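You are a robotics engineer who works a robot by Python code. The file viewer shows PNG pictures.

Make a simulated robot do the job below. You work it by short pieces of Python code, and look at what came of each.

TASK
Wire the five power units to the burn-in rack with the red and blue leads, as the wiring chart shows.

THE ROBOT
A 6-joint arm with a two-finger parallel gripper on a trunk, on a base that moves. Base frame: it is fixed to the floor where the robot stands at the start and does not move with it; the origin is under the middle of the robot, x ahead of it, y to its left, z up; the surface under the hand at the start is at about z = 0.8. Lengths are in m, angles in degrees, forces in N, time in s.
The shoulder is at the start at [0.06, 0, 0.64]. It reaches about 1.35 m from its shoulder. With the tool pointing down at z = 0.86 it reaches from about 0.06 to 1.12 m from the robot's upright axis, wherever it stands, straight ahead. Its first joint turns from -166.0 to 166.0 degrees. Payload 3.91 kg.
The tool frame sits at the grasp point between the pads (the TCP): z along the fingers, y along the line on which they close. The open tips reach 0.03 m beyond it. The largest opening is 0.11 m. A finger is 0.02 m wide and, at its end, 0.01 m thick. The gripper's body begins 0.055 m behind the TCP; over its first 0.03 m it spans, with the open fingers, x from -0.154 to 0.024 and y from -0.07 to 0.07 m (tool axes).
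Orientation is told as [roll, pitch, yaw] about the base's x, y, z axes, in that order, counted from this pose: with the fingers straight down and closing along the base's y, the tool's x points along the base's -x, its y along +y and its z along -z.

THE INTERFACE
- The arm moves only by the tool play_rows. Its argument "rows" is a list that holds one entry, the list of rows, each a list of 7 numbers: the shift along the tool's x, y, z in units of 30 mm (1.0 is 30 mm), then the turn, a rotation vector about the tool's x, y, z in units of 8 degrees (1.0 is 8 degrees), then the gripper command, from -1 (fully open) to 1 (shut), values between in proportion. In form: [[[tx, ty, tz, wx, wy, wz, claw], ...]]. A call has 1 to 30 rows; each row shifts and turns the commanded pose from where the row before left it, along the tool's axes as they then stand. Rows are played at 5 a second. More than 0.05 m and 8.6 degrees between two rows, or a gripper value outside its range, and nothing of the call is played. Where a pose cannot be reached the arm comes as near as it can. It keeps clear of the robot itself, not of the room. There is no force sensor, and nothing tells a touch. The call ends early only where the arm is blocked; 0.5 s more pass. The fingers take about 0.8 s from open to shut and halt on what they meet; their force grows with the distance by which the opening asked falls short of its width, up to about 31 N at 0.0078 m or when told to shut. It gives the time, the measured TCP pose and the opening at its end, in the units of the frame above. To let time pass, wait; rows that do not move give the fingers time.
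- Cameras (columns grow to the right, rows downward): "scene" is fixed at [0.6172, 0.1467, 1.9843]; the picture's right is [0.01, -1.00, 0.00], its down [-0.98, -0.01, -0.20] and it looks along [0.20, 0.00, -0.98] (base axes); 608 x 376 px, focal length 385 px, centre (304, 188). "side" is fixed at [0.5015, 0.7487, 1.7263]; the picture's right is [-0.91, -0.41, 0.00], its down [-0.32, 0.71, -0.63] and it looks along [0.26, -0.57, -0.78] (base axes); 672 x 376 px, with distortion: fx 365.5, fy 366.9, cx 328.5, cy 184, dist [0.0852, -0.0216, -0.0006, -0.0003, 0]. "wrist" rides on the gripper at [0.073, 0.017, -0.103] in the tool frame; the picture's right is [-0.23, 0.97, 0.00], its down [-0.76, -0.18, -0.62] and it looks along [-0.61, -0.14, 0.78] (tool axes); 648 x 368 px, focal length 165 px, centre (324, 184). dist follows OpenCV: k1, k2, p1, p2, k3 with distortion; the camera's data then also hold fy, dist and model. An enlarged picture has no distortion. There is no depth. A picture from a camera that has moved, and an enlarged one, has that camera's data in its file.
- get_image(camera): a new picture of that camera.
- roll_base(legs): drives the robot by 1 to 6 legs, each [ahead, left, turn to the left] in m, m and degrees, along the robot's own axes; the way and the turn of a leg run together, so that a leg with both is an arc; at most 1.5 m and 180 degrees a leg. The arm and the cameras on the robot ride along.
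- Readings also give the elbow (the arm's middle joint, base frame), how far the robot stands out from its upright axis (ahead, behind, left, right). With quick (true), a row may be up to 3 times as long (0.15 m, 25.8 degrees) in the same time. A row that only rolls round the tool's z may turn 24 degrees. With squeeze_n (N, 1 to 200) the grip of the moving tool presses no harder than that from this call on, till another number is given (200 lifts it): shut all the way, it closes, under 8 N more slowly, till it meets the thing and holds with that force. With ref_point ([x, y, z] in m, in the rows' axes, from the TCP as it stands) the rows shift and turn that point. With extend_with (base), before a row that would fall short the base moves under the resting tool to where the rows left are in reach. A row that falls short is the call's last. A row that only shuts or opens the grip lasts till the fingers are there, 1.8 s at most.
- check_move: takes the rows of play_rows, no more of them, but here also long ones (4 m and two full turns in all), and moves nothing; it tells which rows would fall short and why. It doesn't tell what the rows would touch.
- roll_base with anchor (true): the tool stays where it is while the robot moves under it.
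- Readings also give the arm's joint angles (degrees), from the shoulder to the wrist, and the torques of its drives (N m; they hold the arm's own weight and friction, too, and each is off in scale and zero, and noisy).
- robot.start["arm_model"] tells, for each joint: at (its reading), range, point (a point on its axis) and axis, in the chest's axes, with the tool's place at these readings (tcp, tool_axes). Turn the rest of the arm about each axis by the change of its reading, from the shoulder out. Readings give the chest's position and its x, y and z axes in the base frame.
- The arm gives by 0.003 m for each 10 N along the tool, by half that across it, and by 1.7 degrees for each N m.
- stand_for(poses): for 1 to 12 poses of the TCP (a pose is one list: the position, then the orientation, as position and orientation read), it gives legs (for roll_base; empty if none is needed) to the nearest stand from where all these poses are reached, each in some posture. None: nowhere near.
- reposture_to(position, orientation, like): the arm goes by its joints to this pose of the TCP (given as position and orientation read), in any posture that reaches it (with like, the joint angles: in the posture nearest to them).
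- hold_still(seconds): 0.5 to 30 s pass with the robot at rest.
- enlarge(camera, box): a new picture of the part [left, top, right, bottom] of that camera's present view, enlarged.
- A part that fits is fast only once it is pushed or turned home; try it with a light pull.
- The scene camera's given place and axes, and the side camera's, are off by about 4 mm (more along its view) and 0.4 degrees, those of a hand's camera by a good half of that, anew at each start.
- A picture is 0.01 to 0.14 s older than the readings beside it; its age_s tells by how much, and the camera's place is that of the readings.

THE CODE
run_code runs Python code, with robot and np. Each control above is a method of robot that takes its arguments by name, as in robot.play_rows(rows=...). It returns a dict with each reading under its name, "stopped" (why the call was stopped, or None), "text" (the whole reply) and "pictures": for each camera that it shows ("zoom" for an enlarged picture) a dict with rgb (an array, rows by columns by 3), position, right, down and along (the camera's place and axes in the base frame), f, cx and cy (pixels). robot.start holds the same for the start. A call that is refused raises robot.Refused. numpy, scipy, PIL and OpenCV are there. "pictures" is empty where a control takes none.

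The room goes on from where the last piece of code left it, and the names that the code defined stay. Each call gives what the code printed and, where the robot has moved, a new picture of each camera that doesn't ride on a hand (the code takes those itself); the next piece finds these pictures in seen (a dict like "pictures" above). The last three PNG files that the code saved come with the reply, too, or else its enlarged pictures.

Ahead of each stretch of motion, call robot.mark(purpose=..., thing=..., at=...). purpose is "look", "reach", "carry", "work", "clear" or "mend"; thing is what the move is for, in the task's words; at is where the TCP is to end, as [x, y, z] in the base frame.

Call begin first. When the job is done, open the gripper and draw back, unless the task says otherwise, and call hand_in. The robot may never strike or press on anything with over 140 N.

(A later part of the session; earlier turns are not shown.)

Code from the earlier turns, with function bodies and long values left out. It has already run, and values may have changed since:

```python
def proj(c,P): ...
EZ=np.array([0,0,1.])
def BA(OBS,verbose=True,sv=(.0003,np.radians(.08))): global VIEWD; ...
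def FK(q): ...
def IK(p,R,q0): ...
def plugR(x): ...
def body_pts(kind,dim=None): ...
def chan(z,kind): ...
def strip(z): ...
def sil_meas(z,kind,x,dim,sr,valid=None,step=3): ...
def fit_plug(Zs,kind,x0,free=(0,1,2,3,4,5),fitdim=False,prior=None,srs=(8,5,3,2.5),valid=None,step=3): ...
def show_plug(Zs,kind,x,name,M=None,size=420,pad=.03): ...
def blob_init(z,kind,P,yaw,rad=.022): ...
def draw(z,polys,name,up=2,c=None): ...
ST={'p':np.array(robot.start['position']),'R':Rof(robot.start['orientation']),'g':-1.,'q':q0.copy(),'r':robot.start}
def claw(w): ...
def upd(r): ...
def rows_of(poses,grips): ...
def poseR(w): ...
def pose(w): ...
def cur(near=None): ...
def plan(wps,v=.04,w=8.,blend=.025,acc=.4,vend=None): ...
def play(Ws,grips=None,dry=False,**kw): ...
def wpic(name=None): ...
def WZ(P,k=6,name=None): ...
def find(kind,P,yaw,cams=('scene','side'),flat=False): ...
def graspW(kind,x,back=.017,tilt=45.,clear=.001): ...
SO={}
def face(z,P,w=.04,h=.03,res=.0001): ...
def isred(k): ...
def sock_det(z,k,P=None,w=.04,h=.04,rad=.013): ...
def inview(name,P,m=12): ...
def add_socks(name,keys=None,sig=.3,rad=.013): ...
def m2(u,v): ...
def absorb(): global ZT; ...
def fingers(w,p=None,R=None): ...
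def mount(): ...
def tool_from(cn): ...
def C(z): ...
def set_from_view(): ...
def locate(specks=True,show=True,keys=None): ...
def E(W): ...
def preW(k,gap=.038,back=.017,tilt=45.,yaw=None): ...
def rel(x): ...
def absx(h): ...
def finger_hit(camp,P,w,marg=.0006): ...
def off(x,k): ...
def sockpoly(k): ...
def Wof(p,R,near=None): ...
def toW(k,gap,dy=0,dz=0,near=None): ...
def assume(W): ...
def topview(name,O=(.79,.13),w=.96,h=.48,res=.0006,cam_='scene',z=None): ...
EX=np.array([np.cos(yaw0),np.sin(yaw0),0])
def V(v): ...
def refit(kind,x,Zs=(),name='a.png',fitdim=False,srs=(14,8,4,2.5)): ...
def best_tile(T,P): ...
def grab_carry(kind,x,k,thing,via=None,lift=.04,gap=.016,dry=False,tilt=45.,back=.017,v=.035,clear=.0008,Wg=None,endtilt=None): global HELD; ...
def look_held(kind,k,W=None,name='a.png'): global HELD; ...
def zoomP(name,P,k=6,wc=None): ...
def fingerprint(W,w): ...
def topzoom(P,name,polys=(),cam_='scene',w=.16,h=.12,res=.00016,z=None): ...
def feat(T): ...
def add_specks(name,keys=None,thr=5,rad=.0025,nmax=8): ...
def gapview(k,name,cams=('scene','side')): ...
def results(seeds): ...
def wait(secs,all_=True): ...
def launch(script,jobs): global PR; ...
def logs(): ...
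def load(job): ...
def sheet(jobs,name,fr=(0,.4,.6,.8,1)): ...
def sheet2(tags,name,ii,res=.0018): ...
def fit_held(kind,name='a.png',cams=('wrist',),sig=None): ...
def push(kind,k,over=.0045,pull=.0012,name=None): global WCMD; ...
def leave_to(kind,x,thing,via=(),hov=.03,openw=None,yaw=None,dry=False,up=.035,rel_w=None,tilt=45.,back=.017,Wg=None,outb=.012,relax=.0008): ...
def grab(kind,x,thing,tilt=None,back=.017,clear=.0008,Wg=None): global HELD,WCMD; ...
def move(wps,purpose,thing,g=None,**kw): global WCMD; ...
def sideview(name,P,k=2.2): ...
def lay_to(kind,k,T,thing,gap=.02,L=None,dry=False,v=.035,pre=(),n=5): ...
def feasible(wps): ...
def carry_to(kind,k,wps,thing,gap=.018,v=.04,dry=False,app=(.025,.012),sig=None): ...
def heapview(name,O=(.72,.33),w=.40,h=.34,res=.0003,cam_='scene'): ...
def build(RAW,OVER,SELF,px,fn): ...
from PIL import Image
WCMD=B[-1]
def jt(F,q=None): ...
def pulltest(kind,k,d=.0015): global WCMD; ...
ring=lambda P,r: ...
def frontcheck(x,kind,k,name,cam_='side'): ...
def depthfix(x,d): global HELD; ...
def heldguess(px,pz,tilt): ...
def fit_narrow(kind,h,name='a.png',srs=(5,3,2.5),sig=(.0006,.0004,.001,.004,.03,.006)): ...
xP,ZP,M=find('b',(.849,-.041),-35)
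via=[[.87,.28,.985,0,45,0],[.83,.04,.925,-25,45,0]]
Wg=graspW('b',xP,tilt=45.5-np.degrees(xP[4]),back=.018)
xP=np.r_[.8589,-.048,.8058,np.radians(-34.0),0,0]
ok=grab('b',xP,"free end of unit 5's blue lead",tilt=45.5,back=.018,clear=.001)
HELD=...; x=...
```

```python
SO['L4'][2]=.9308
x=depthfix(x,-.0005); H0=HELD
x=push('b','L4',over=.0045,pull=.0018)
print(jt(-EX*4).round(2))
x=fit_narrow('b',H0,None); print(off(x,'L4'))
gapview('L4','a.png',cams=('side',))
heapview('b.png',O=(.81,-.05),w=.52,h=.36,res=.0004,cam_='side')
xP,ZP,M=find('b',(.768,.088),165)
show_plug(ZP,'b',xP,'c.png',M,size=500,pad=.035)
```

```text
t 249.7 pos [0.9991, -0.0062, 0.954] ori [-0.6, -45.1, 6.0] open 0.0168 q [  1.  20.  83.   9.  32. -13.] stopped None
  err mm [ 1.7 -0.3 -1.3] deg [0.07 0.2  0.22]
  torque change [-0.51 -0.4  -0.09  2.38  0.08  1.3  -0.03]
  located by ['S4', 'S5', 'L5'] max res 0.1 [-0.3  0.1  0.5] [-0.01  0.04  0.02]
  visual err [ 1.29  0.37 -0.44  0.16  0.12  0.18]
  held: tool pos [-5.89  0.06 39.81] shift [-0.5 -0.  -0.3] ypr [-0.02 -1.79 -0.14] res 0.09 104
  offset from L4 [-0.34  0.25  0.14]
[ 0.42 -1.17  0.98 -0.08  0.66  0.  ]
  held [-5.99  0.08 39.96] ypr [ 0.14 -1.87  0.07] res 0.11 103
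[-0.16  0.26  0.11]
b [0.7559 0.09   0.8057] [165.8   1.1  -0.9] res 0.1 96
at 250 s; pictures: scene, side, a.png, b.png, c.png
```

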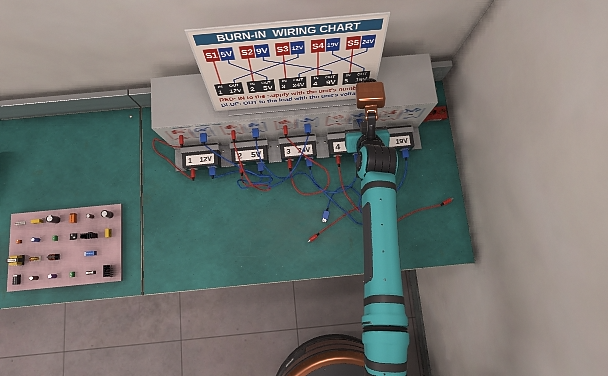

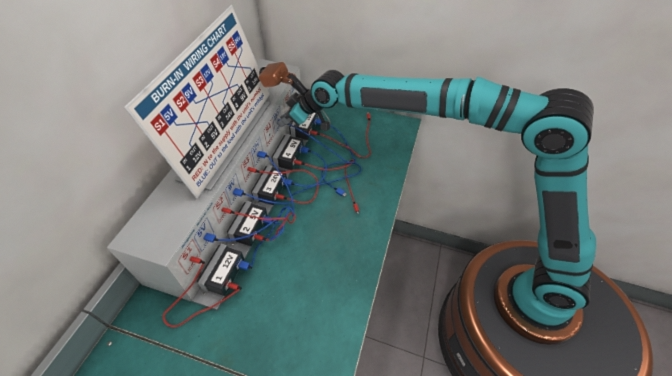

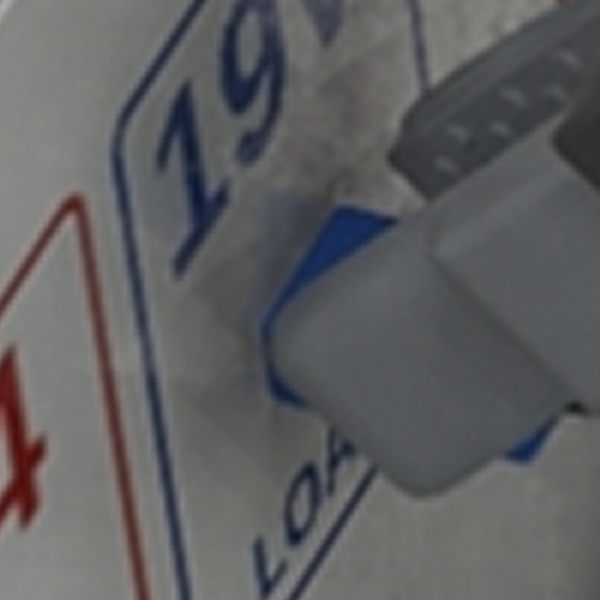

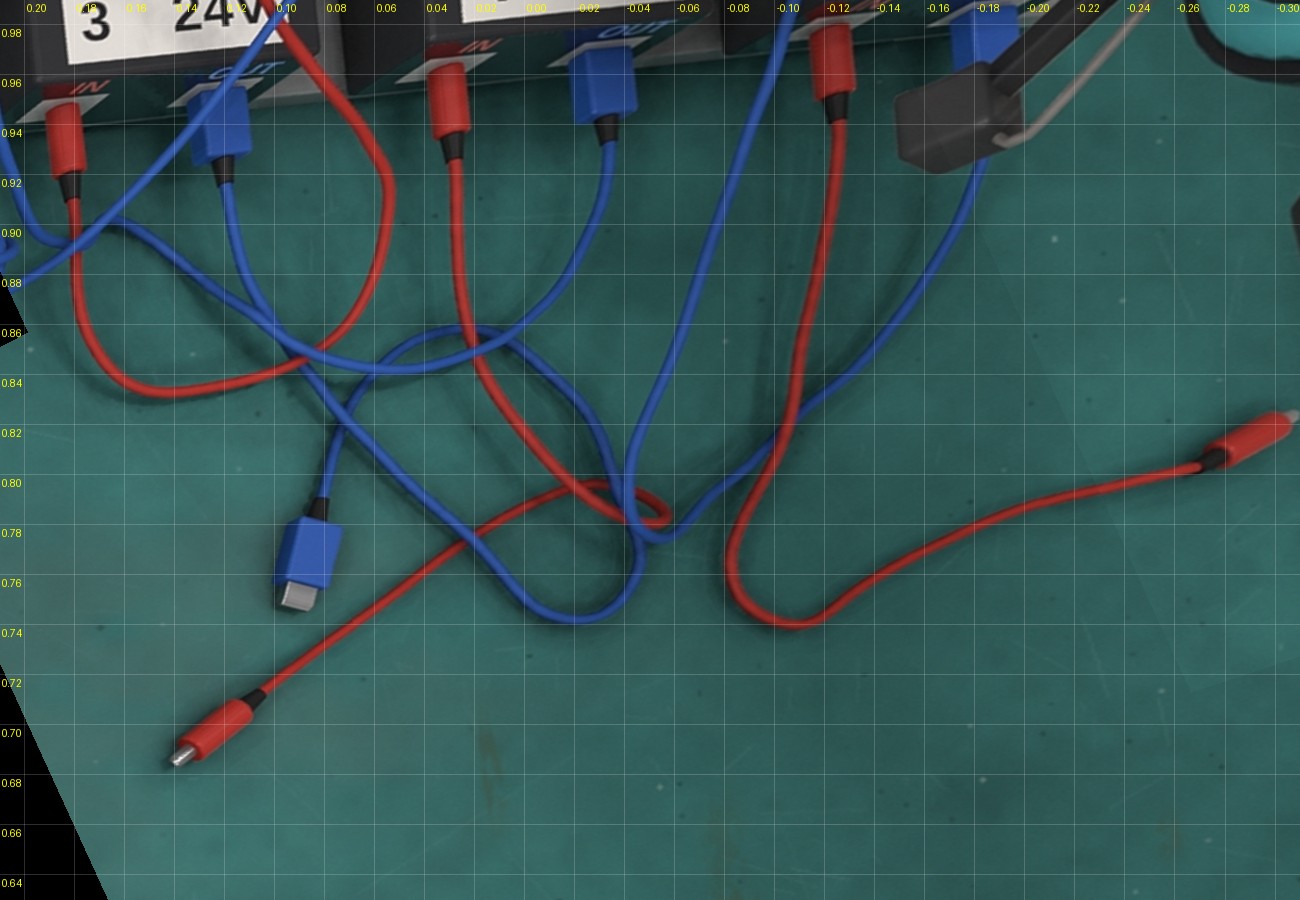

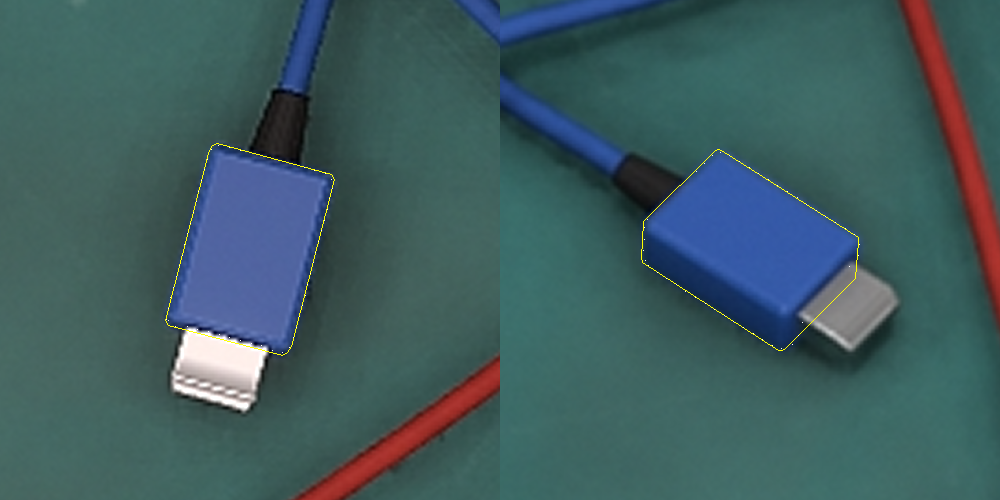

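```python
xP[4]=0; xP[5]=0
keepH=HELD
for t in (25,30,35):
    Wg=graspW('b',xP,tilt=t,back=.019)
    via=[WCMD+V(EZ*.025-EX*.03),[.88,.03,.985,40,38,0],[.79,.075,.93,125,t+2,0]]
    print(t,feasible(via+[Wg+V(EZ*.035),Wg]))
Wg=graspW('b',xP,tilt=27,back=.0195)
leave_to('b',xP,'',via=via[1:2]+[[.79,.075,.93,125,29,0]],Wg=Wg.copy(),up=.025,outb=.03,hov=.035,dry=True)
p,R=pose(Wg); h=R.T@(xP[:3]-p); f=R.T@plugR(xP)[:,0]; print(h,f,'finger front behind plug front by',(h@f-np.array([-.01,0,.03])@f)*1e3)
print('camera',p+R@[.073,.017,-.103])
sideview('a.png',[1.05,-.12,1.0],k=3)
```

```text
25 True
30 True
35 False
23 rows; qmin [  -4.   12.   80.    8.   33. -162.] qmax [  6.  23.  87.  35. 100. -12.] max step [ 1.  2.  2.  8.  6. 12.]
every row is in reach
[-0.0103  0.      0.0364] [-0.891  0.     0.454] finger front behind plug front by 3.1657239993587023
camera [0.885  0.0397 0.892 ]
at 250 s; pictures: scene, side, a.png
```

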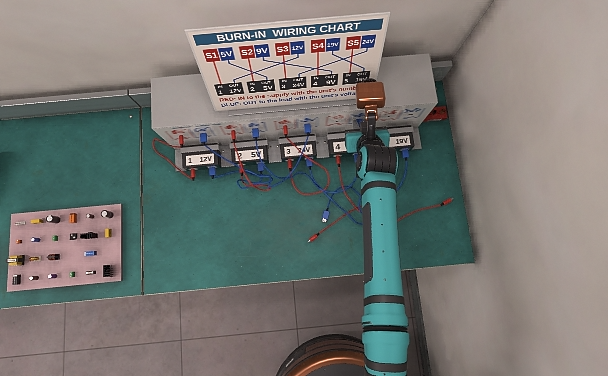

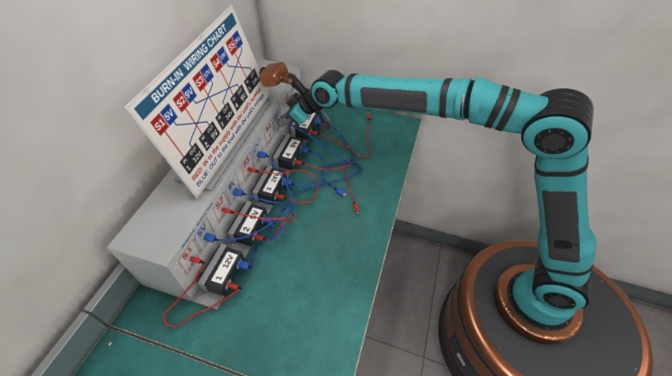

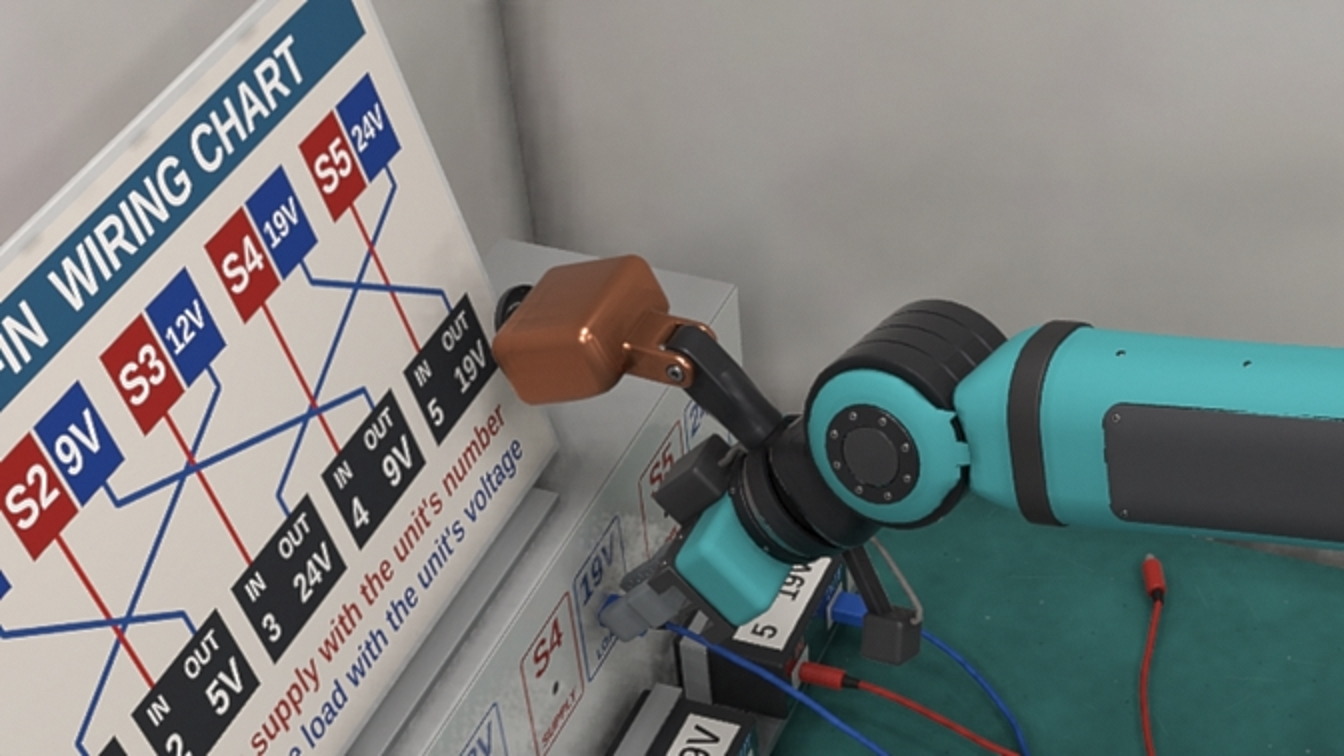

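```python
Wg=graspW('b',xP,tilt=28,back=.0195)
leave_to('b',xP,"free end of unit 3's blue lead",via=[[.88,.03,.985,40,39,0],[.79,.075,.925,125,30,0]],Wg=Wg.copy(),up=.025,outb=.03,hov=.035,relax=.0016)
xQ=refit('b',xP,ZP)
gapview('L4','b.png')
heapview('c.png',O=(.84,-.09),w=.36,h=.3,res=.0003,cam_='scene')
```

```text
t 250.3 pos [0.9989, -0.0062, 0.9535] ori [-0.5, -44.6, 6.1] open 0.0298 q [  1.  20.  83.   9.  33. -13.] stopped None
  err mm [-0.3 -0.5 -2. ] deg [ 0.25 -0.3   0.29]
t 255.5 pos [0.7805, 0.0839, 0.8665] ori [-0.3, -28.4, 166.0] open 0.0298 q [  -4.   23.   84.    9.  100. -162.] stopped None
  err mm [-0.9  0.5 -1.7] deg [ 0.1   0.4  -0.26]
  located by ['t_a', 't_z37', 't_z39', 't_z41', 't_z25', 't_z2', 't_z28', 't_z31'] max res 0.7 [1.1 0.5 1. ] [-0.02  0.   -0.02]
  visual err [-1.8   0.1  -1.02 -0.01  0.45 -0.36]
  plug [0.756  0.0901 0.8062] [165.4  -0.7   0.4] moved [0.1 0.1 0.5] res 0.18 257
at 255 s; pictures: scene, side, a.png, b.png, c.png
```

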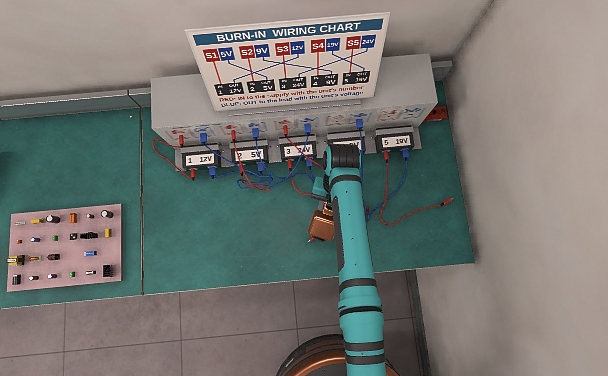

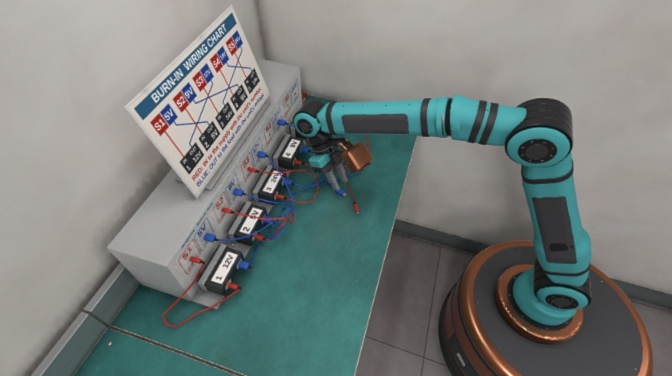

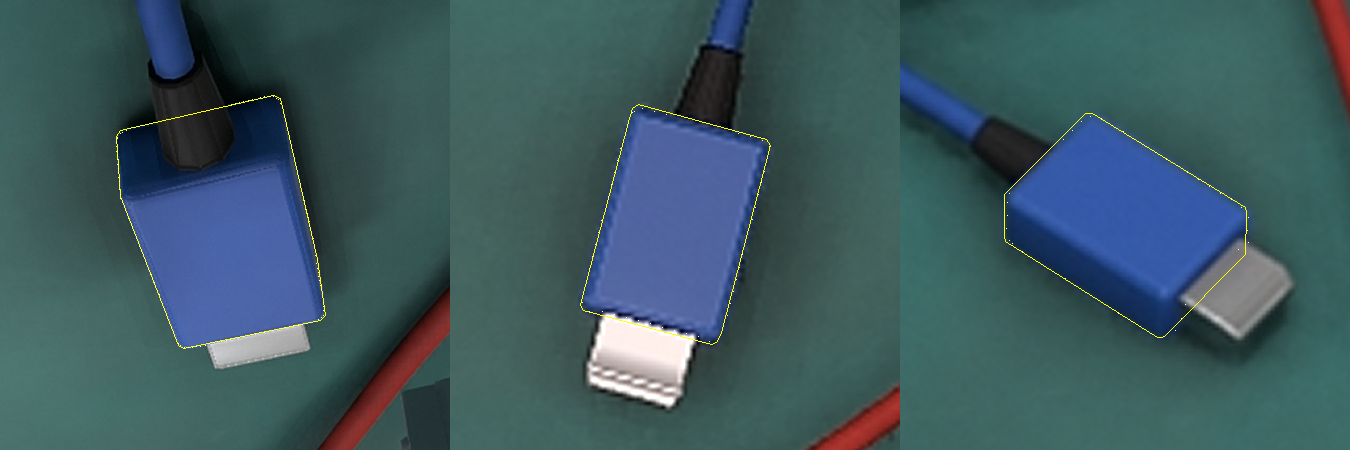

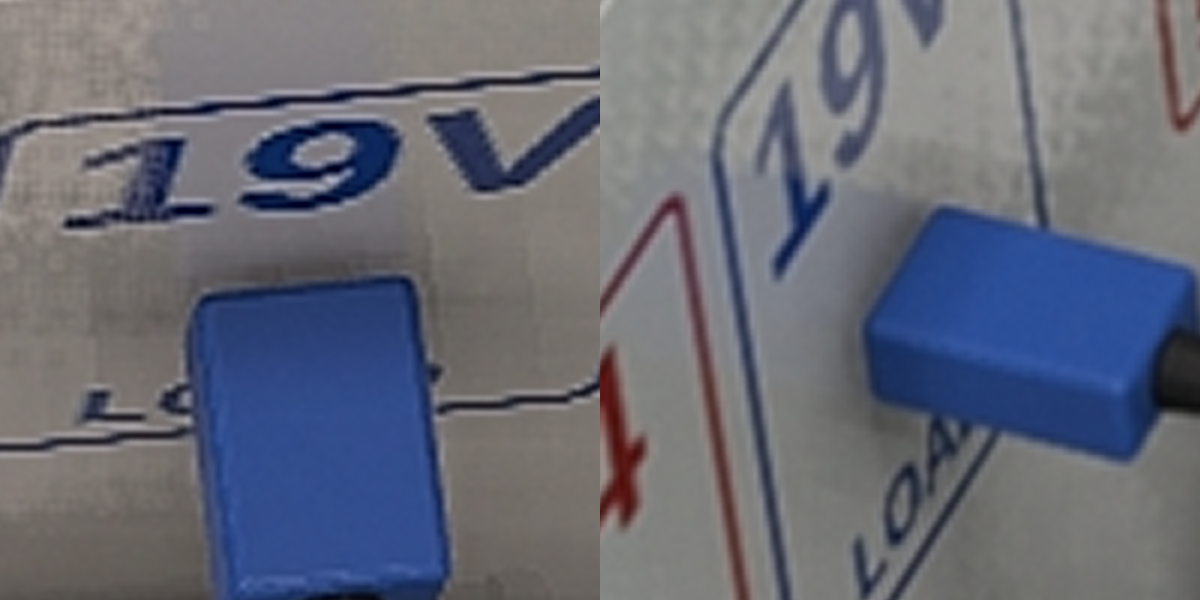

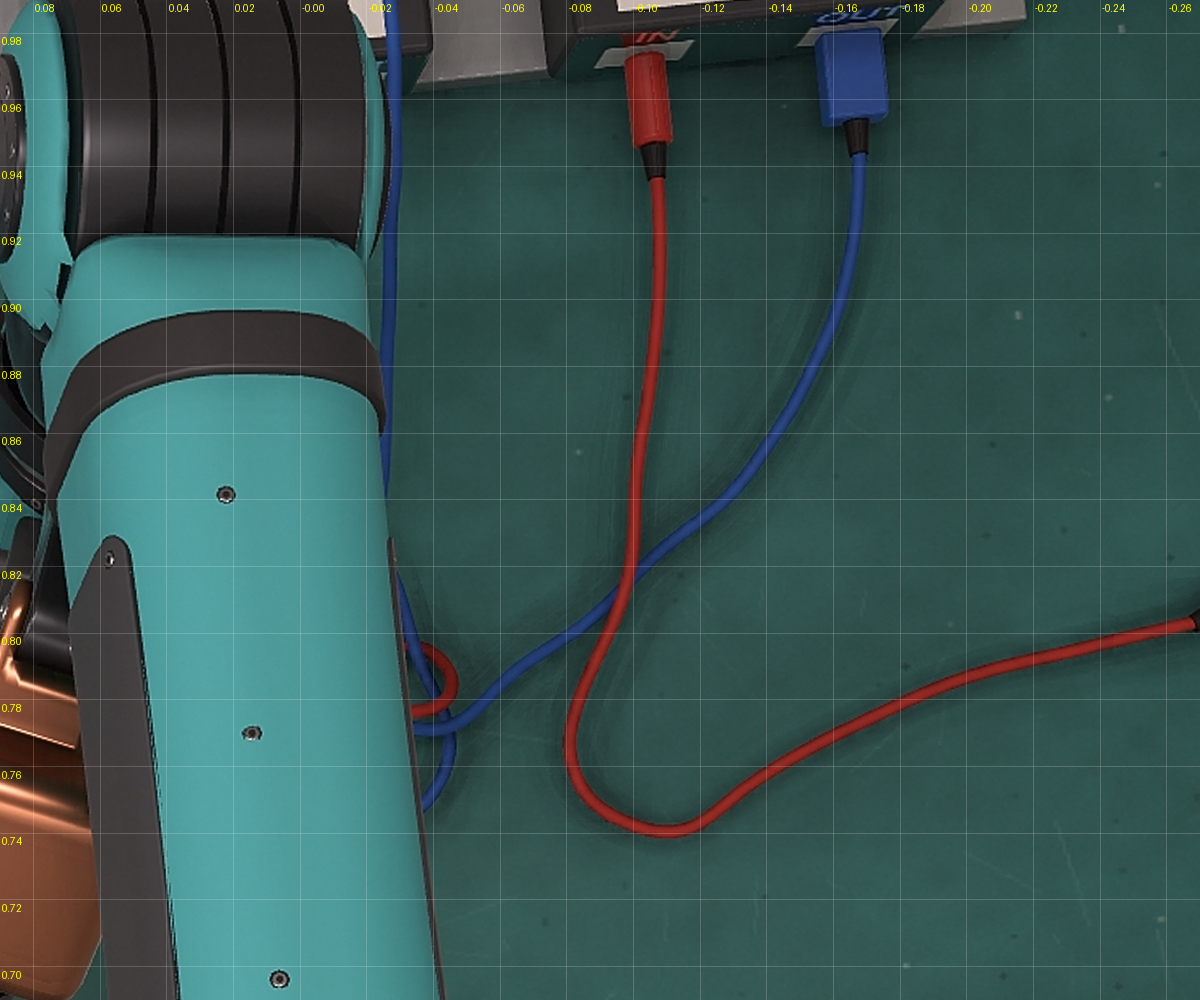

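```python
xP=np.r_[.756,.0901,.8058,np.radians(165.6),0,0]
ok=grab('b',xP,"free end of unit 3's blue lead",tilt=28,back=.0195,clear=.001)
if ok:
    H0=HELD; tq0=np.array(ST['r']['joint torques'])
    move([WCMD+V([-.01,.002,.025]),[.715,.06,.87,135,29,0],[.70,-.02,.925,85,29,0]],'carry',"unit 3's blue lead to the 24 V load",v=.035,blend=.04)
    sideview('a.png',[.82,.04,.84],k=4)
    heapview('b.png',O=(.82,.04),w=.3,h=.3,res=.00025,cam_='scene')
    print(ST['r']['joint torques'])
```

```text
t 257.1 pos [0.7827, 0.0832, 0.8335] ori [0.1, -27.9, 165.8] open 0.0169 q [  -4.   24.   86.    8.   96. -163.] stopped None
  err mm [ 1.4 -0.5  0.2] deg [ 0.25 -0.1   0.09]
t 260.1 pos [0.6999, -0.0274, 0.9529] ori [-0.2, -28.7, 85.2] open 0.0169 q [  11.    5.   99.   29.   80. -103.] stopped None
  err mm [ 0.6 -0.4  1.4] deg [ 0.1  -0.3  -0.18]
[0.77, -30.06, 0.16, -19.97, 0.75, 0.17, -0.03]
at 261 s; pictures: scene, side, a.png, b.png
```

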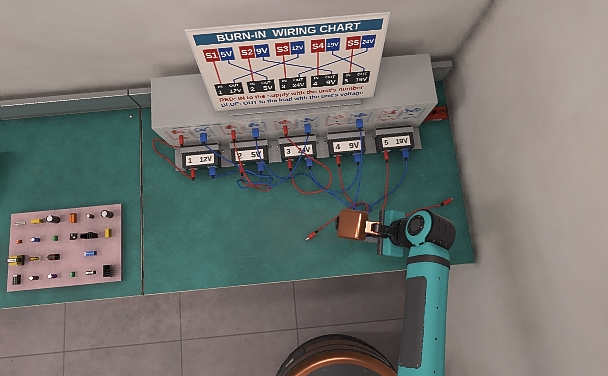

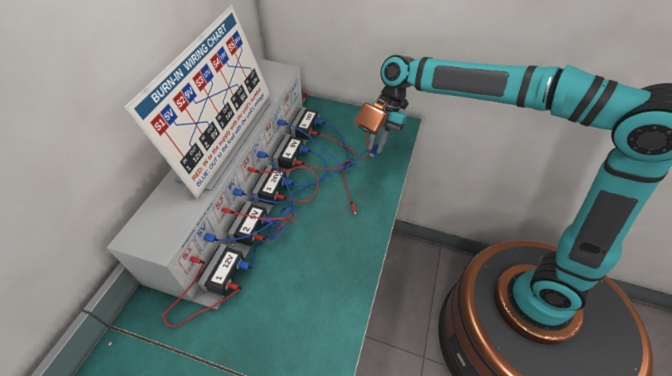

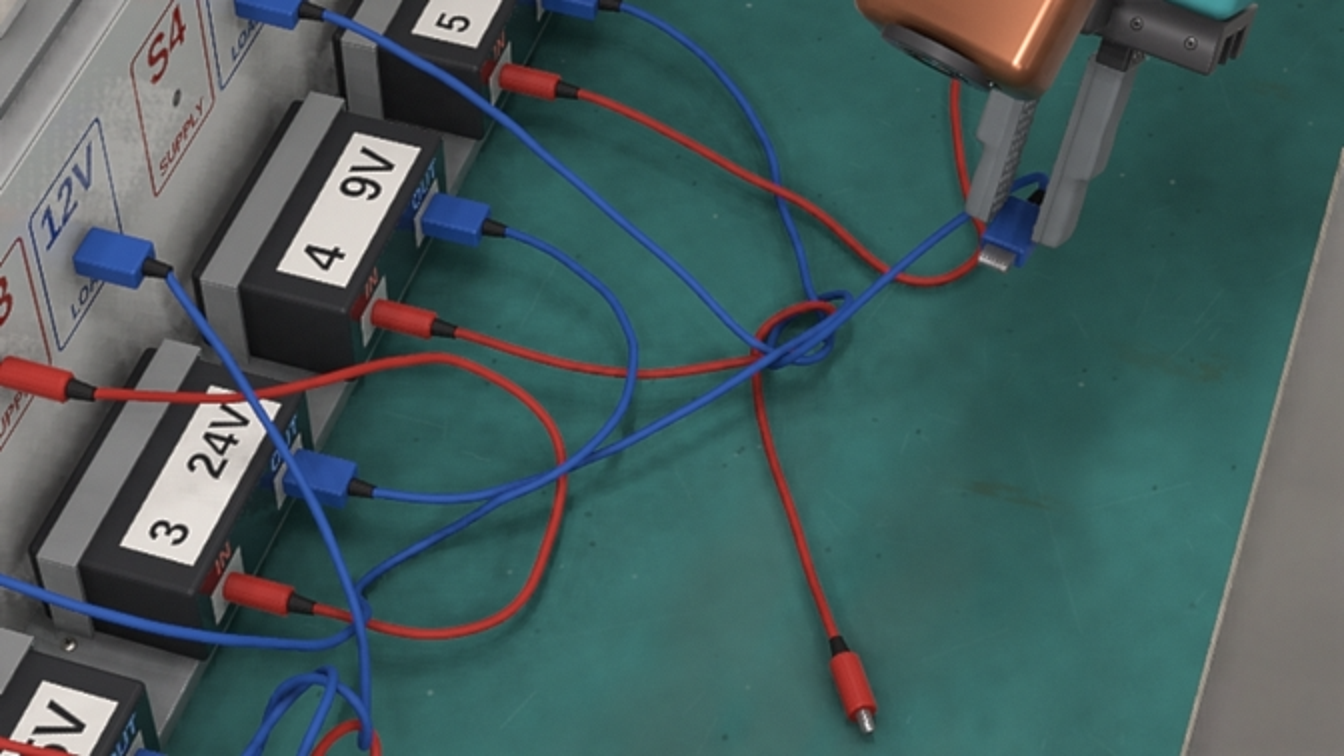

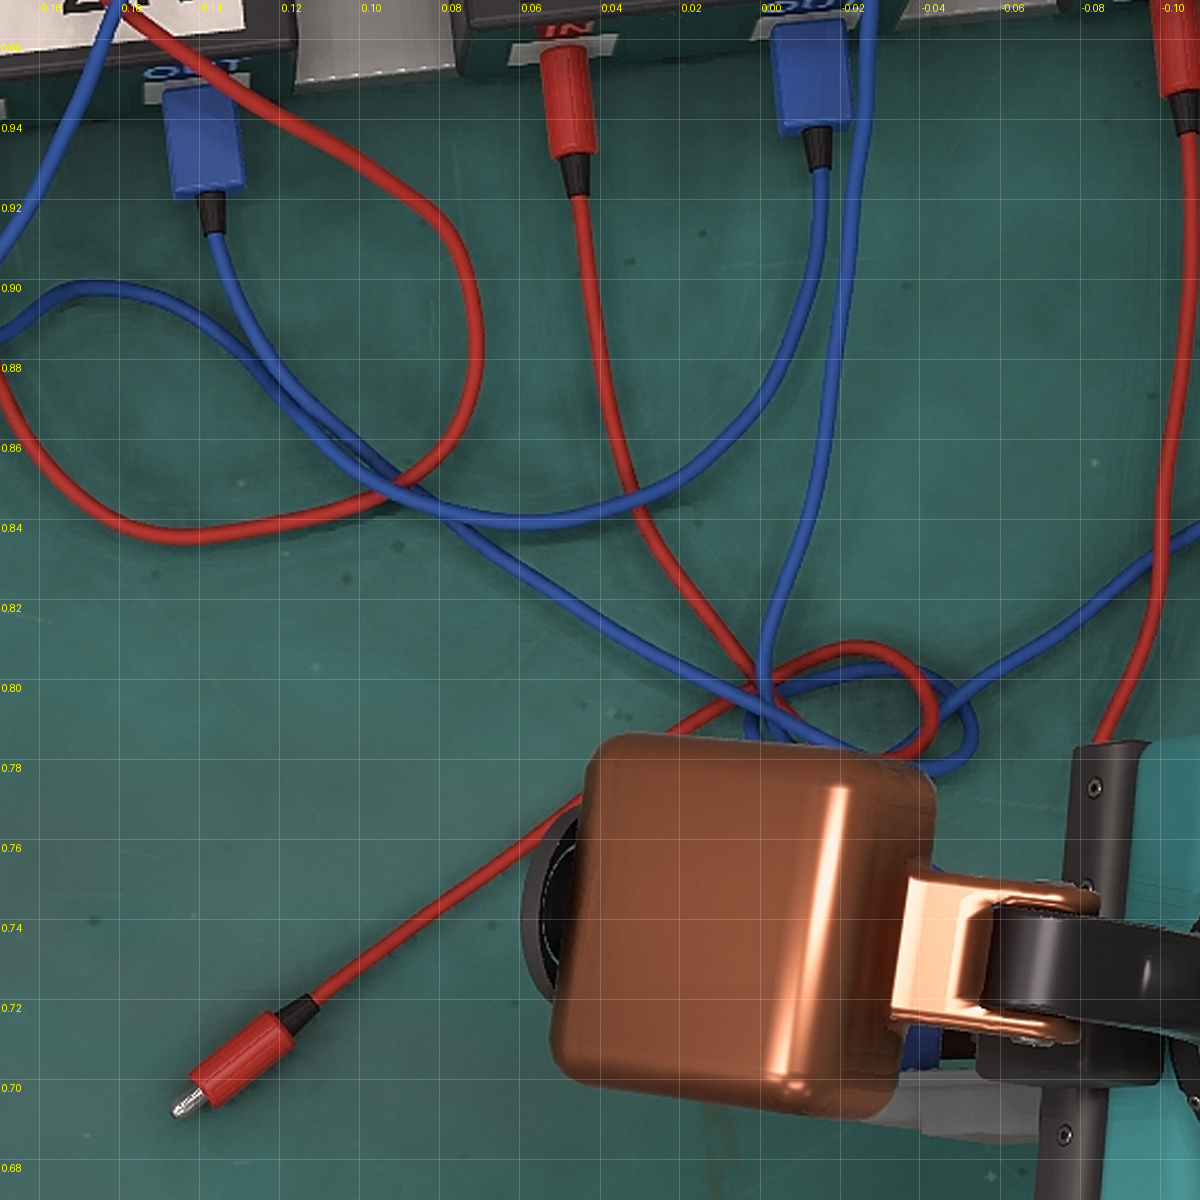

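```python
z=zoomP('side',[.79,-.015,.82],6); u,v=proj(C(z),[.79,-.015,.82]); Image.fromarray(z['rgb']).transform((900,900),Image.EXTENT,(u-70,v-70,u+70,v+70),Image.BICUBIC).save('a.png')
wpic('b.png'); WZ([.79,-.015,.82],4,'c.png')
```

```text
at 261 s; pictures: a.png, b.png, c.png
```

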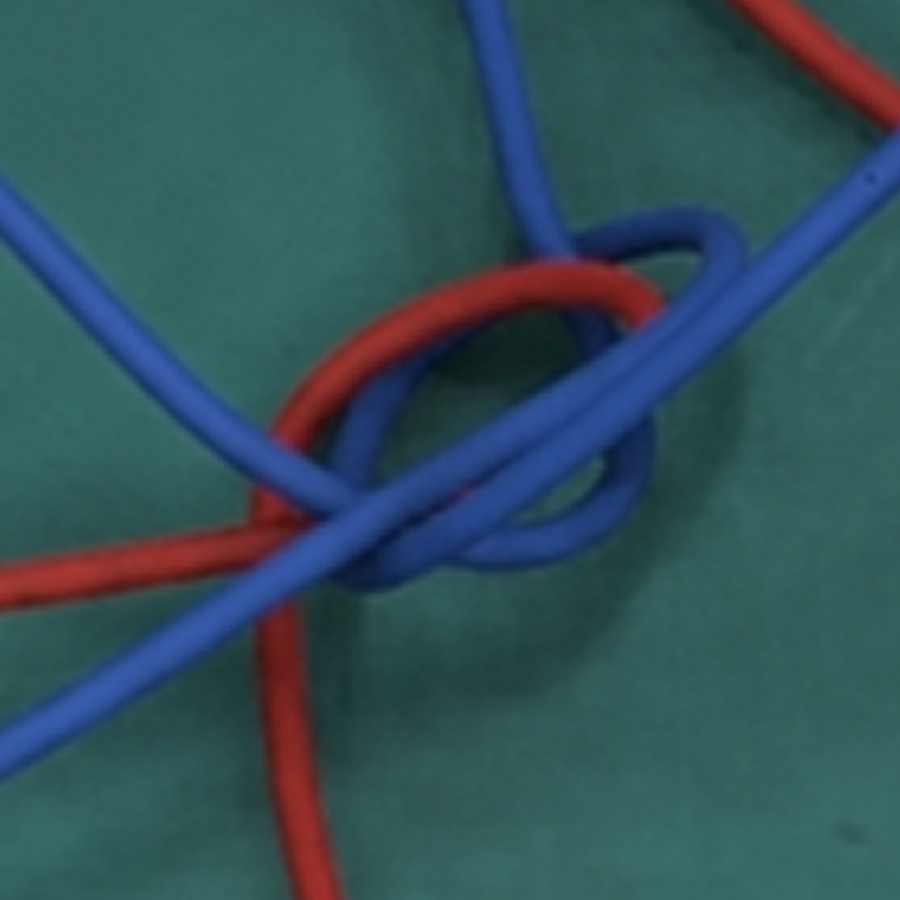

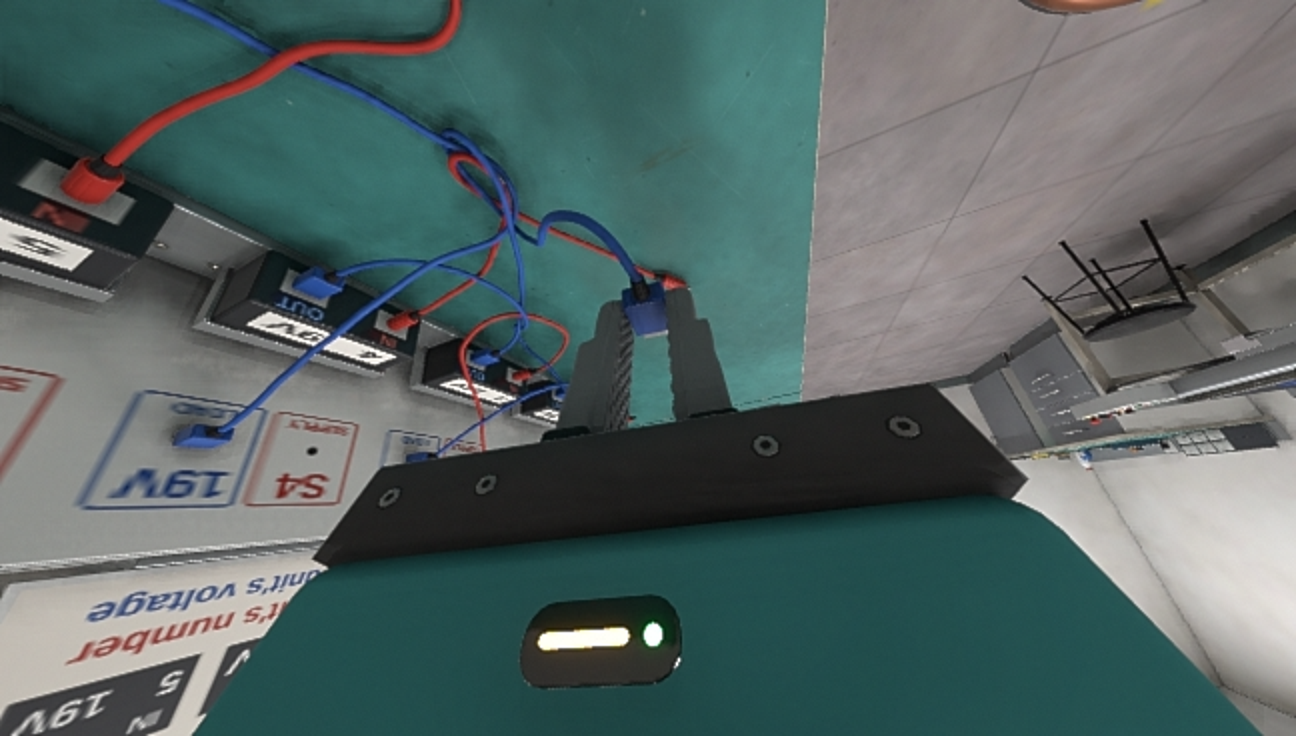

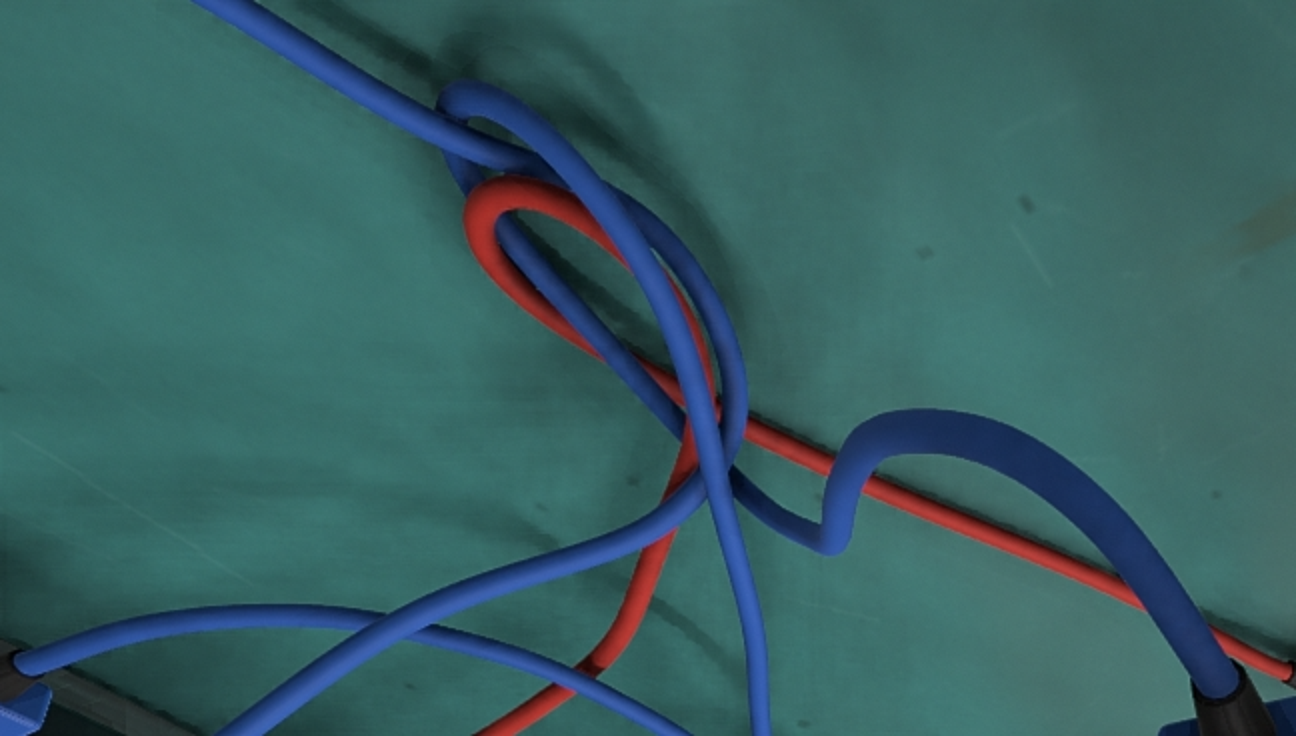

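```python
assume(WCMD)
move([[.775,-.09,.955,45,28.5,0],[.895,-.135,.968,8,28,0]],'carry',"unit 3's blue lead to the 24 V load",v=.035,blend=.05)
sideview('a.png',[.86,0,.85],k=4)
heapview('b.png',O=(.84,.04),w=.3,h=.3,res=.00025,cam_='scene')
print(ST['r']['joint torques'])
```

```text
t 264.1 pos [0.8881, -0.1359, 0.9977] ori [-0.4, -28.1, 8.2] open 0.0169 q [ 12.  14.  82.  10.  56. -23.] stopped None
  err mm [-0.2 -0.1  3.1] deg [ 0.01  0.1  -0.35]
[0.43, -40.39, 0.03, -21.26, 0.16, -0.79, 0.04]
at 265 s; pictures: scene, side, a.png, b.png
```

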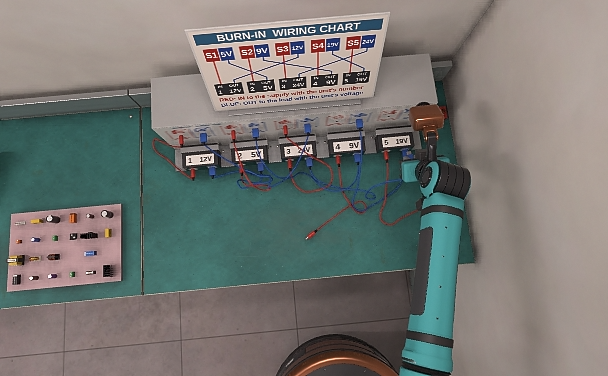

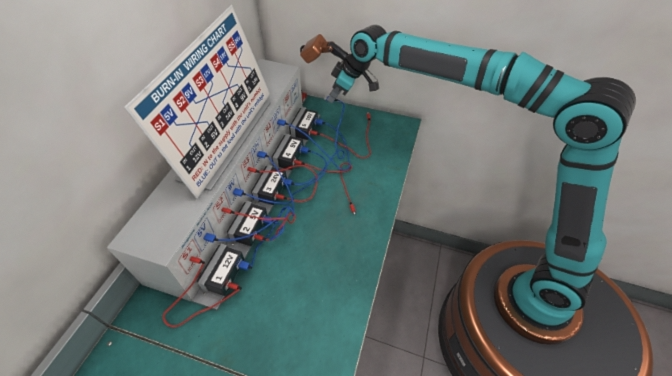

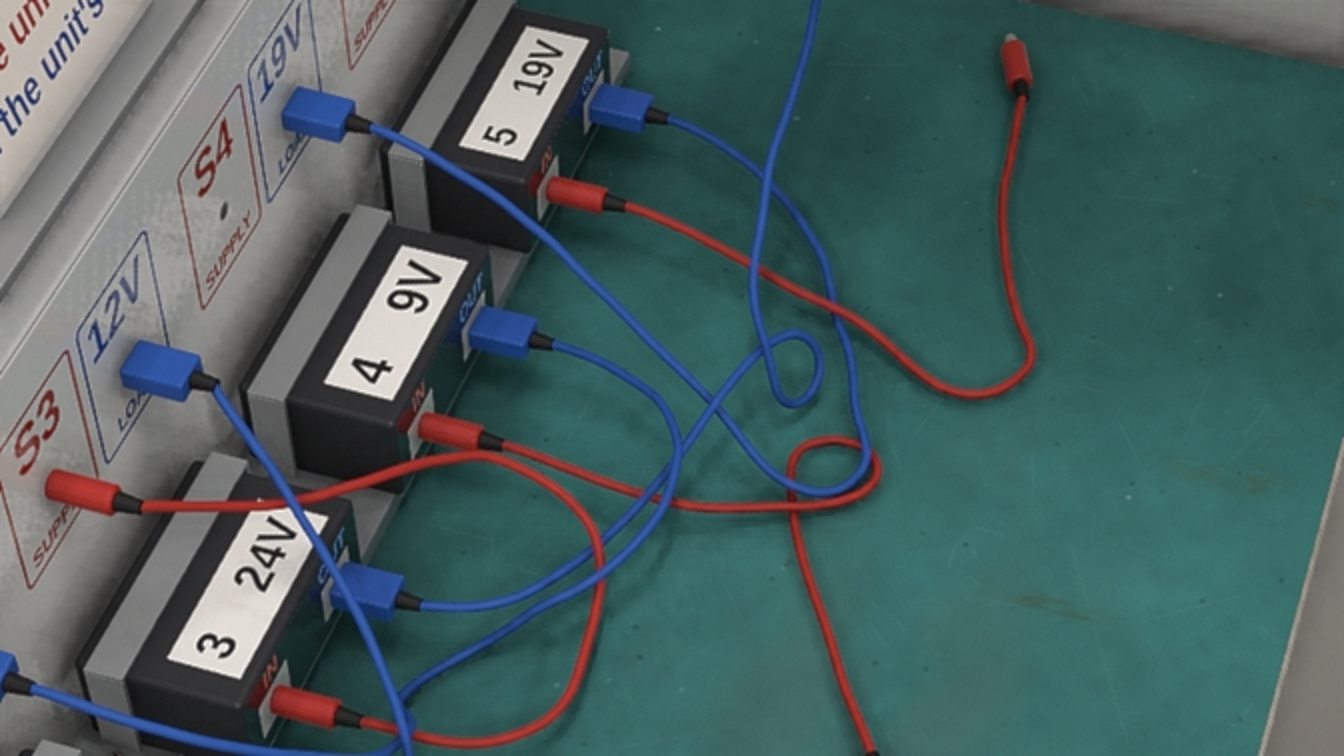

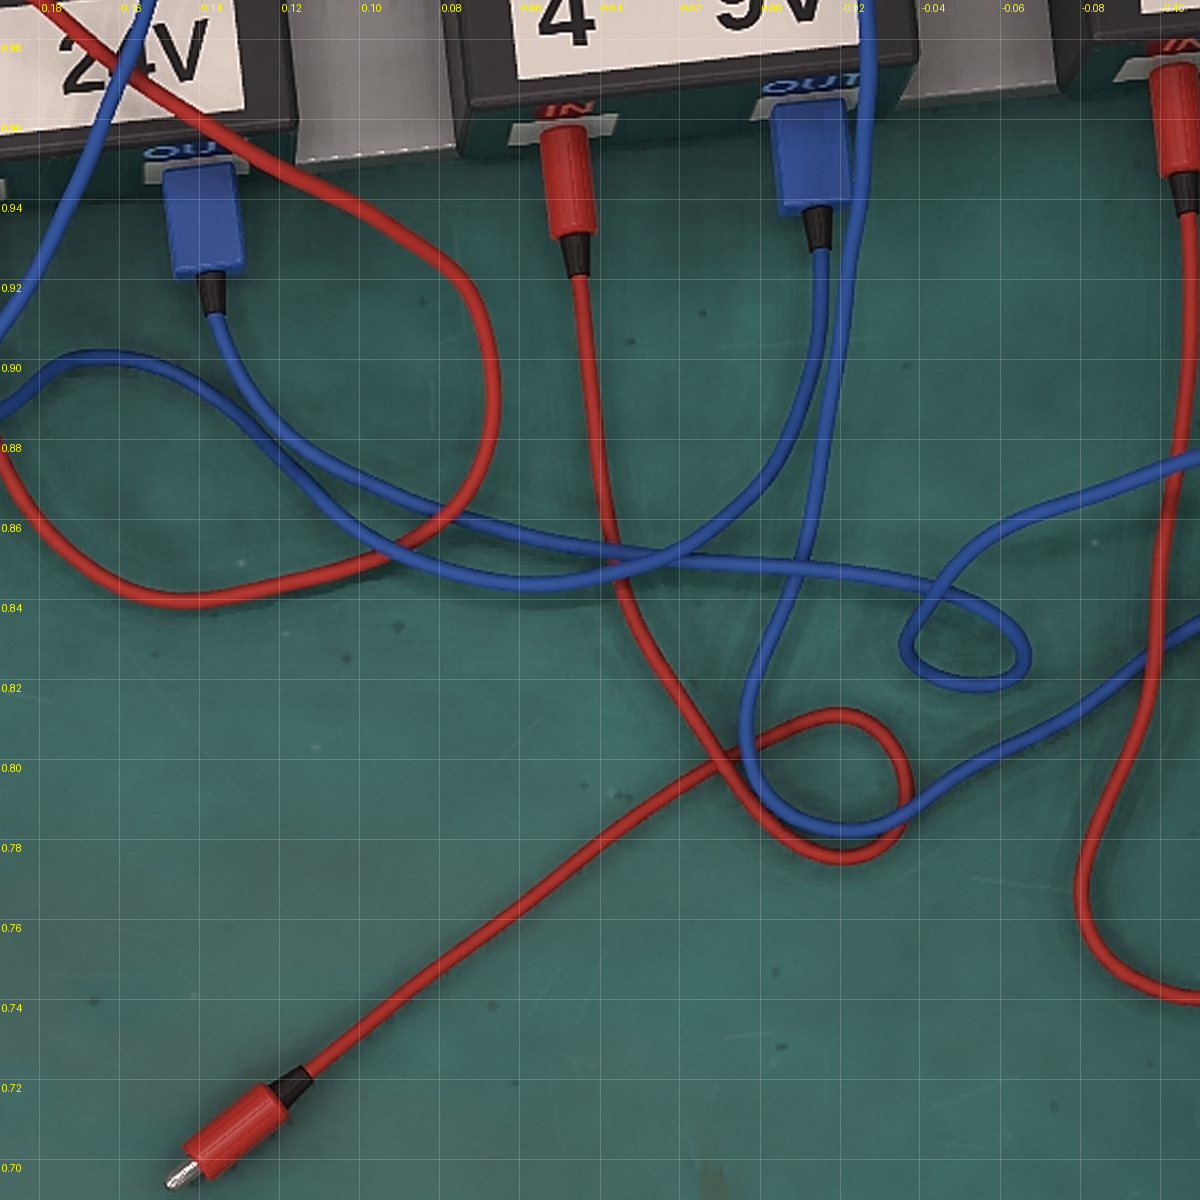

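```python
assume(WCMD); HELD=H0
x=carry_to('b','L5',[],"unit 3's blue lead to the 24 V load",gap=.022,v=.035)
x=fit_narrow('b',H0,'a.png',srs=(7,4,2.5)); HELD=rel(x); print(off(x,'L5'))
sideview('b.png',[1.05,-.15,1.0],k=4)
z=WZ(SO['L5'],6); draw(z,[sockpoly('L5')],'c.png')
```

```text
t 268.1 pos [1.0, -0.1574, 0.9617] ori [-0.2, -28.3, 6.5] open 0.0169 q [ 11.  26.  69.  10.  58. -21.] stopped None
  err mm [ 1.2 -0.4  3.3] deg [ 0.35  0.3  -0.18]
  located by ['S4', 'S5'] max res 0.0 [ 0.3 -0.2  0.3] [ 0.02 -0.06  0.  ]
  visual err [ 1.14 -0.38  2.72  0.09  0.34 -0.27]
  held: tool pos [-10.29   0.23  36.99] shift [-0.1 -0.1  0.4] ypr [ 0.84 -0.7  -0.2 ] res 0.11 108
  offset from L5 [-20.61  -0.54   2.5 ]
  held [-10.34   0.24  37.08] ypr [ 0.91 -0.78 -0.05] res 0.1 108
[-20.52  -0.54   2.45]
at 271 s; pictures: scene, side, a.png, b.png, c.png
```

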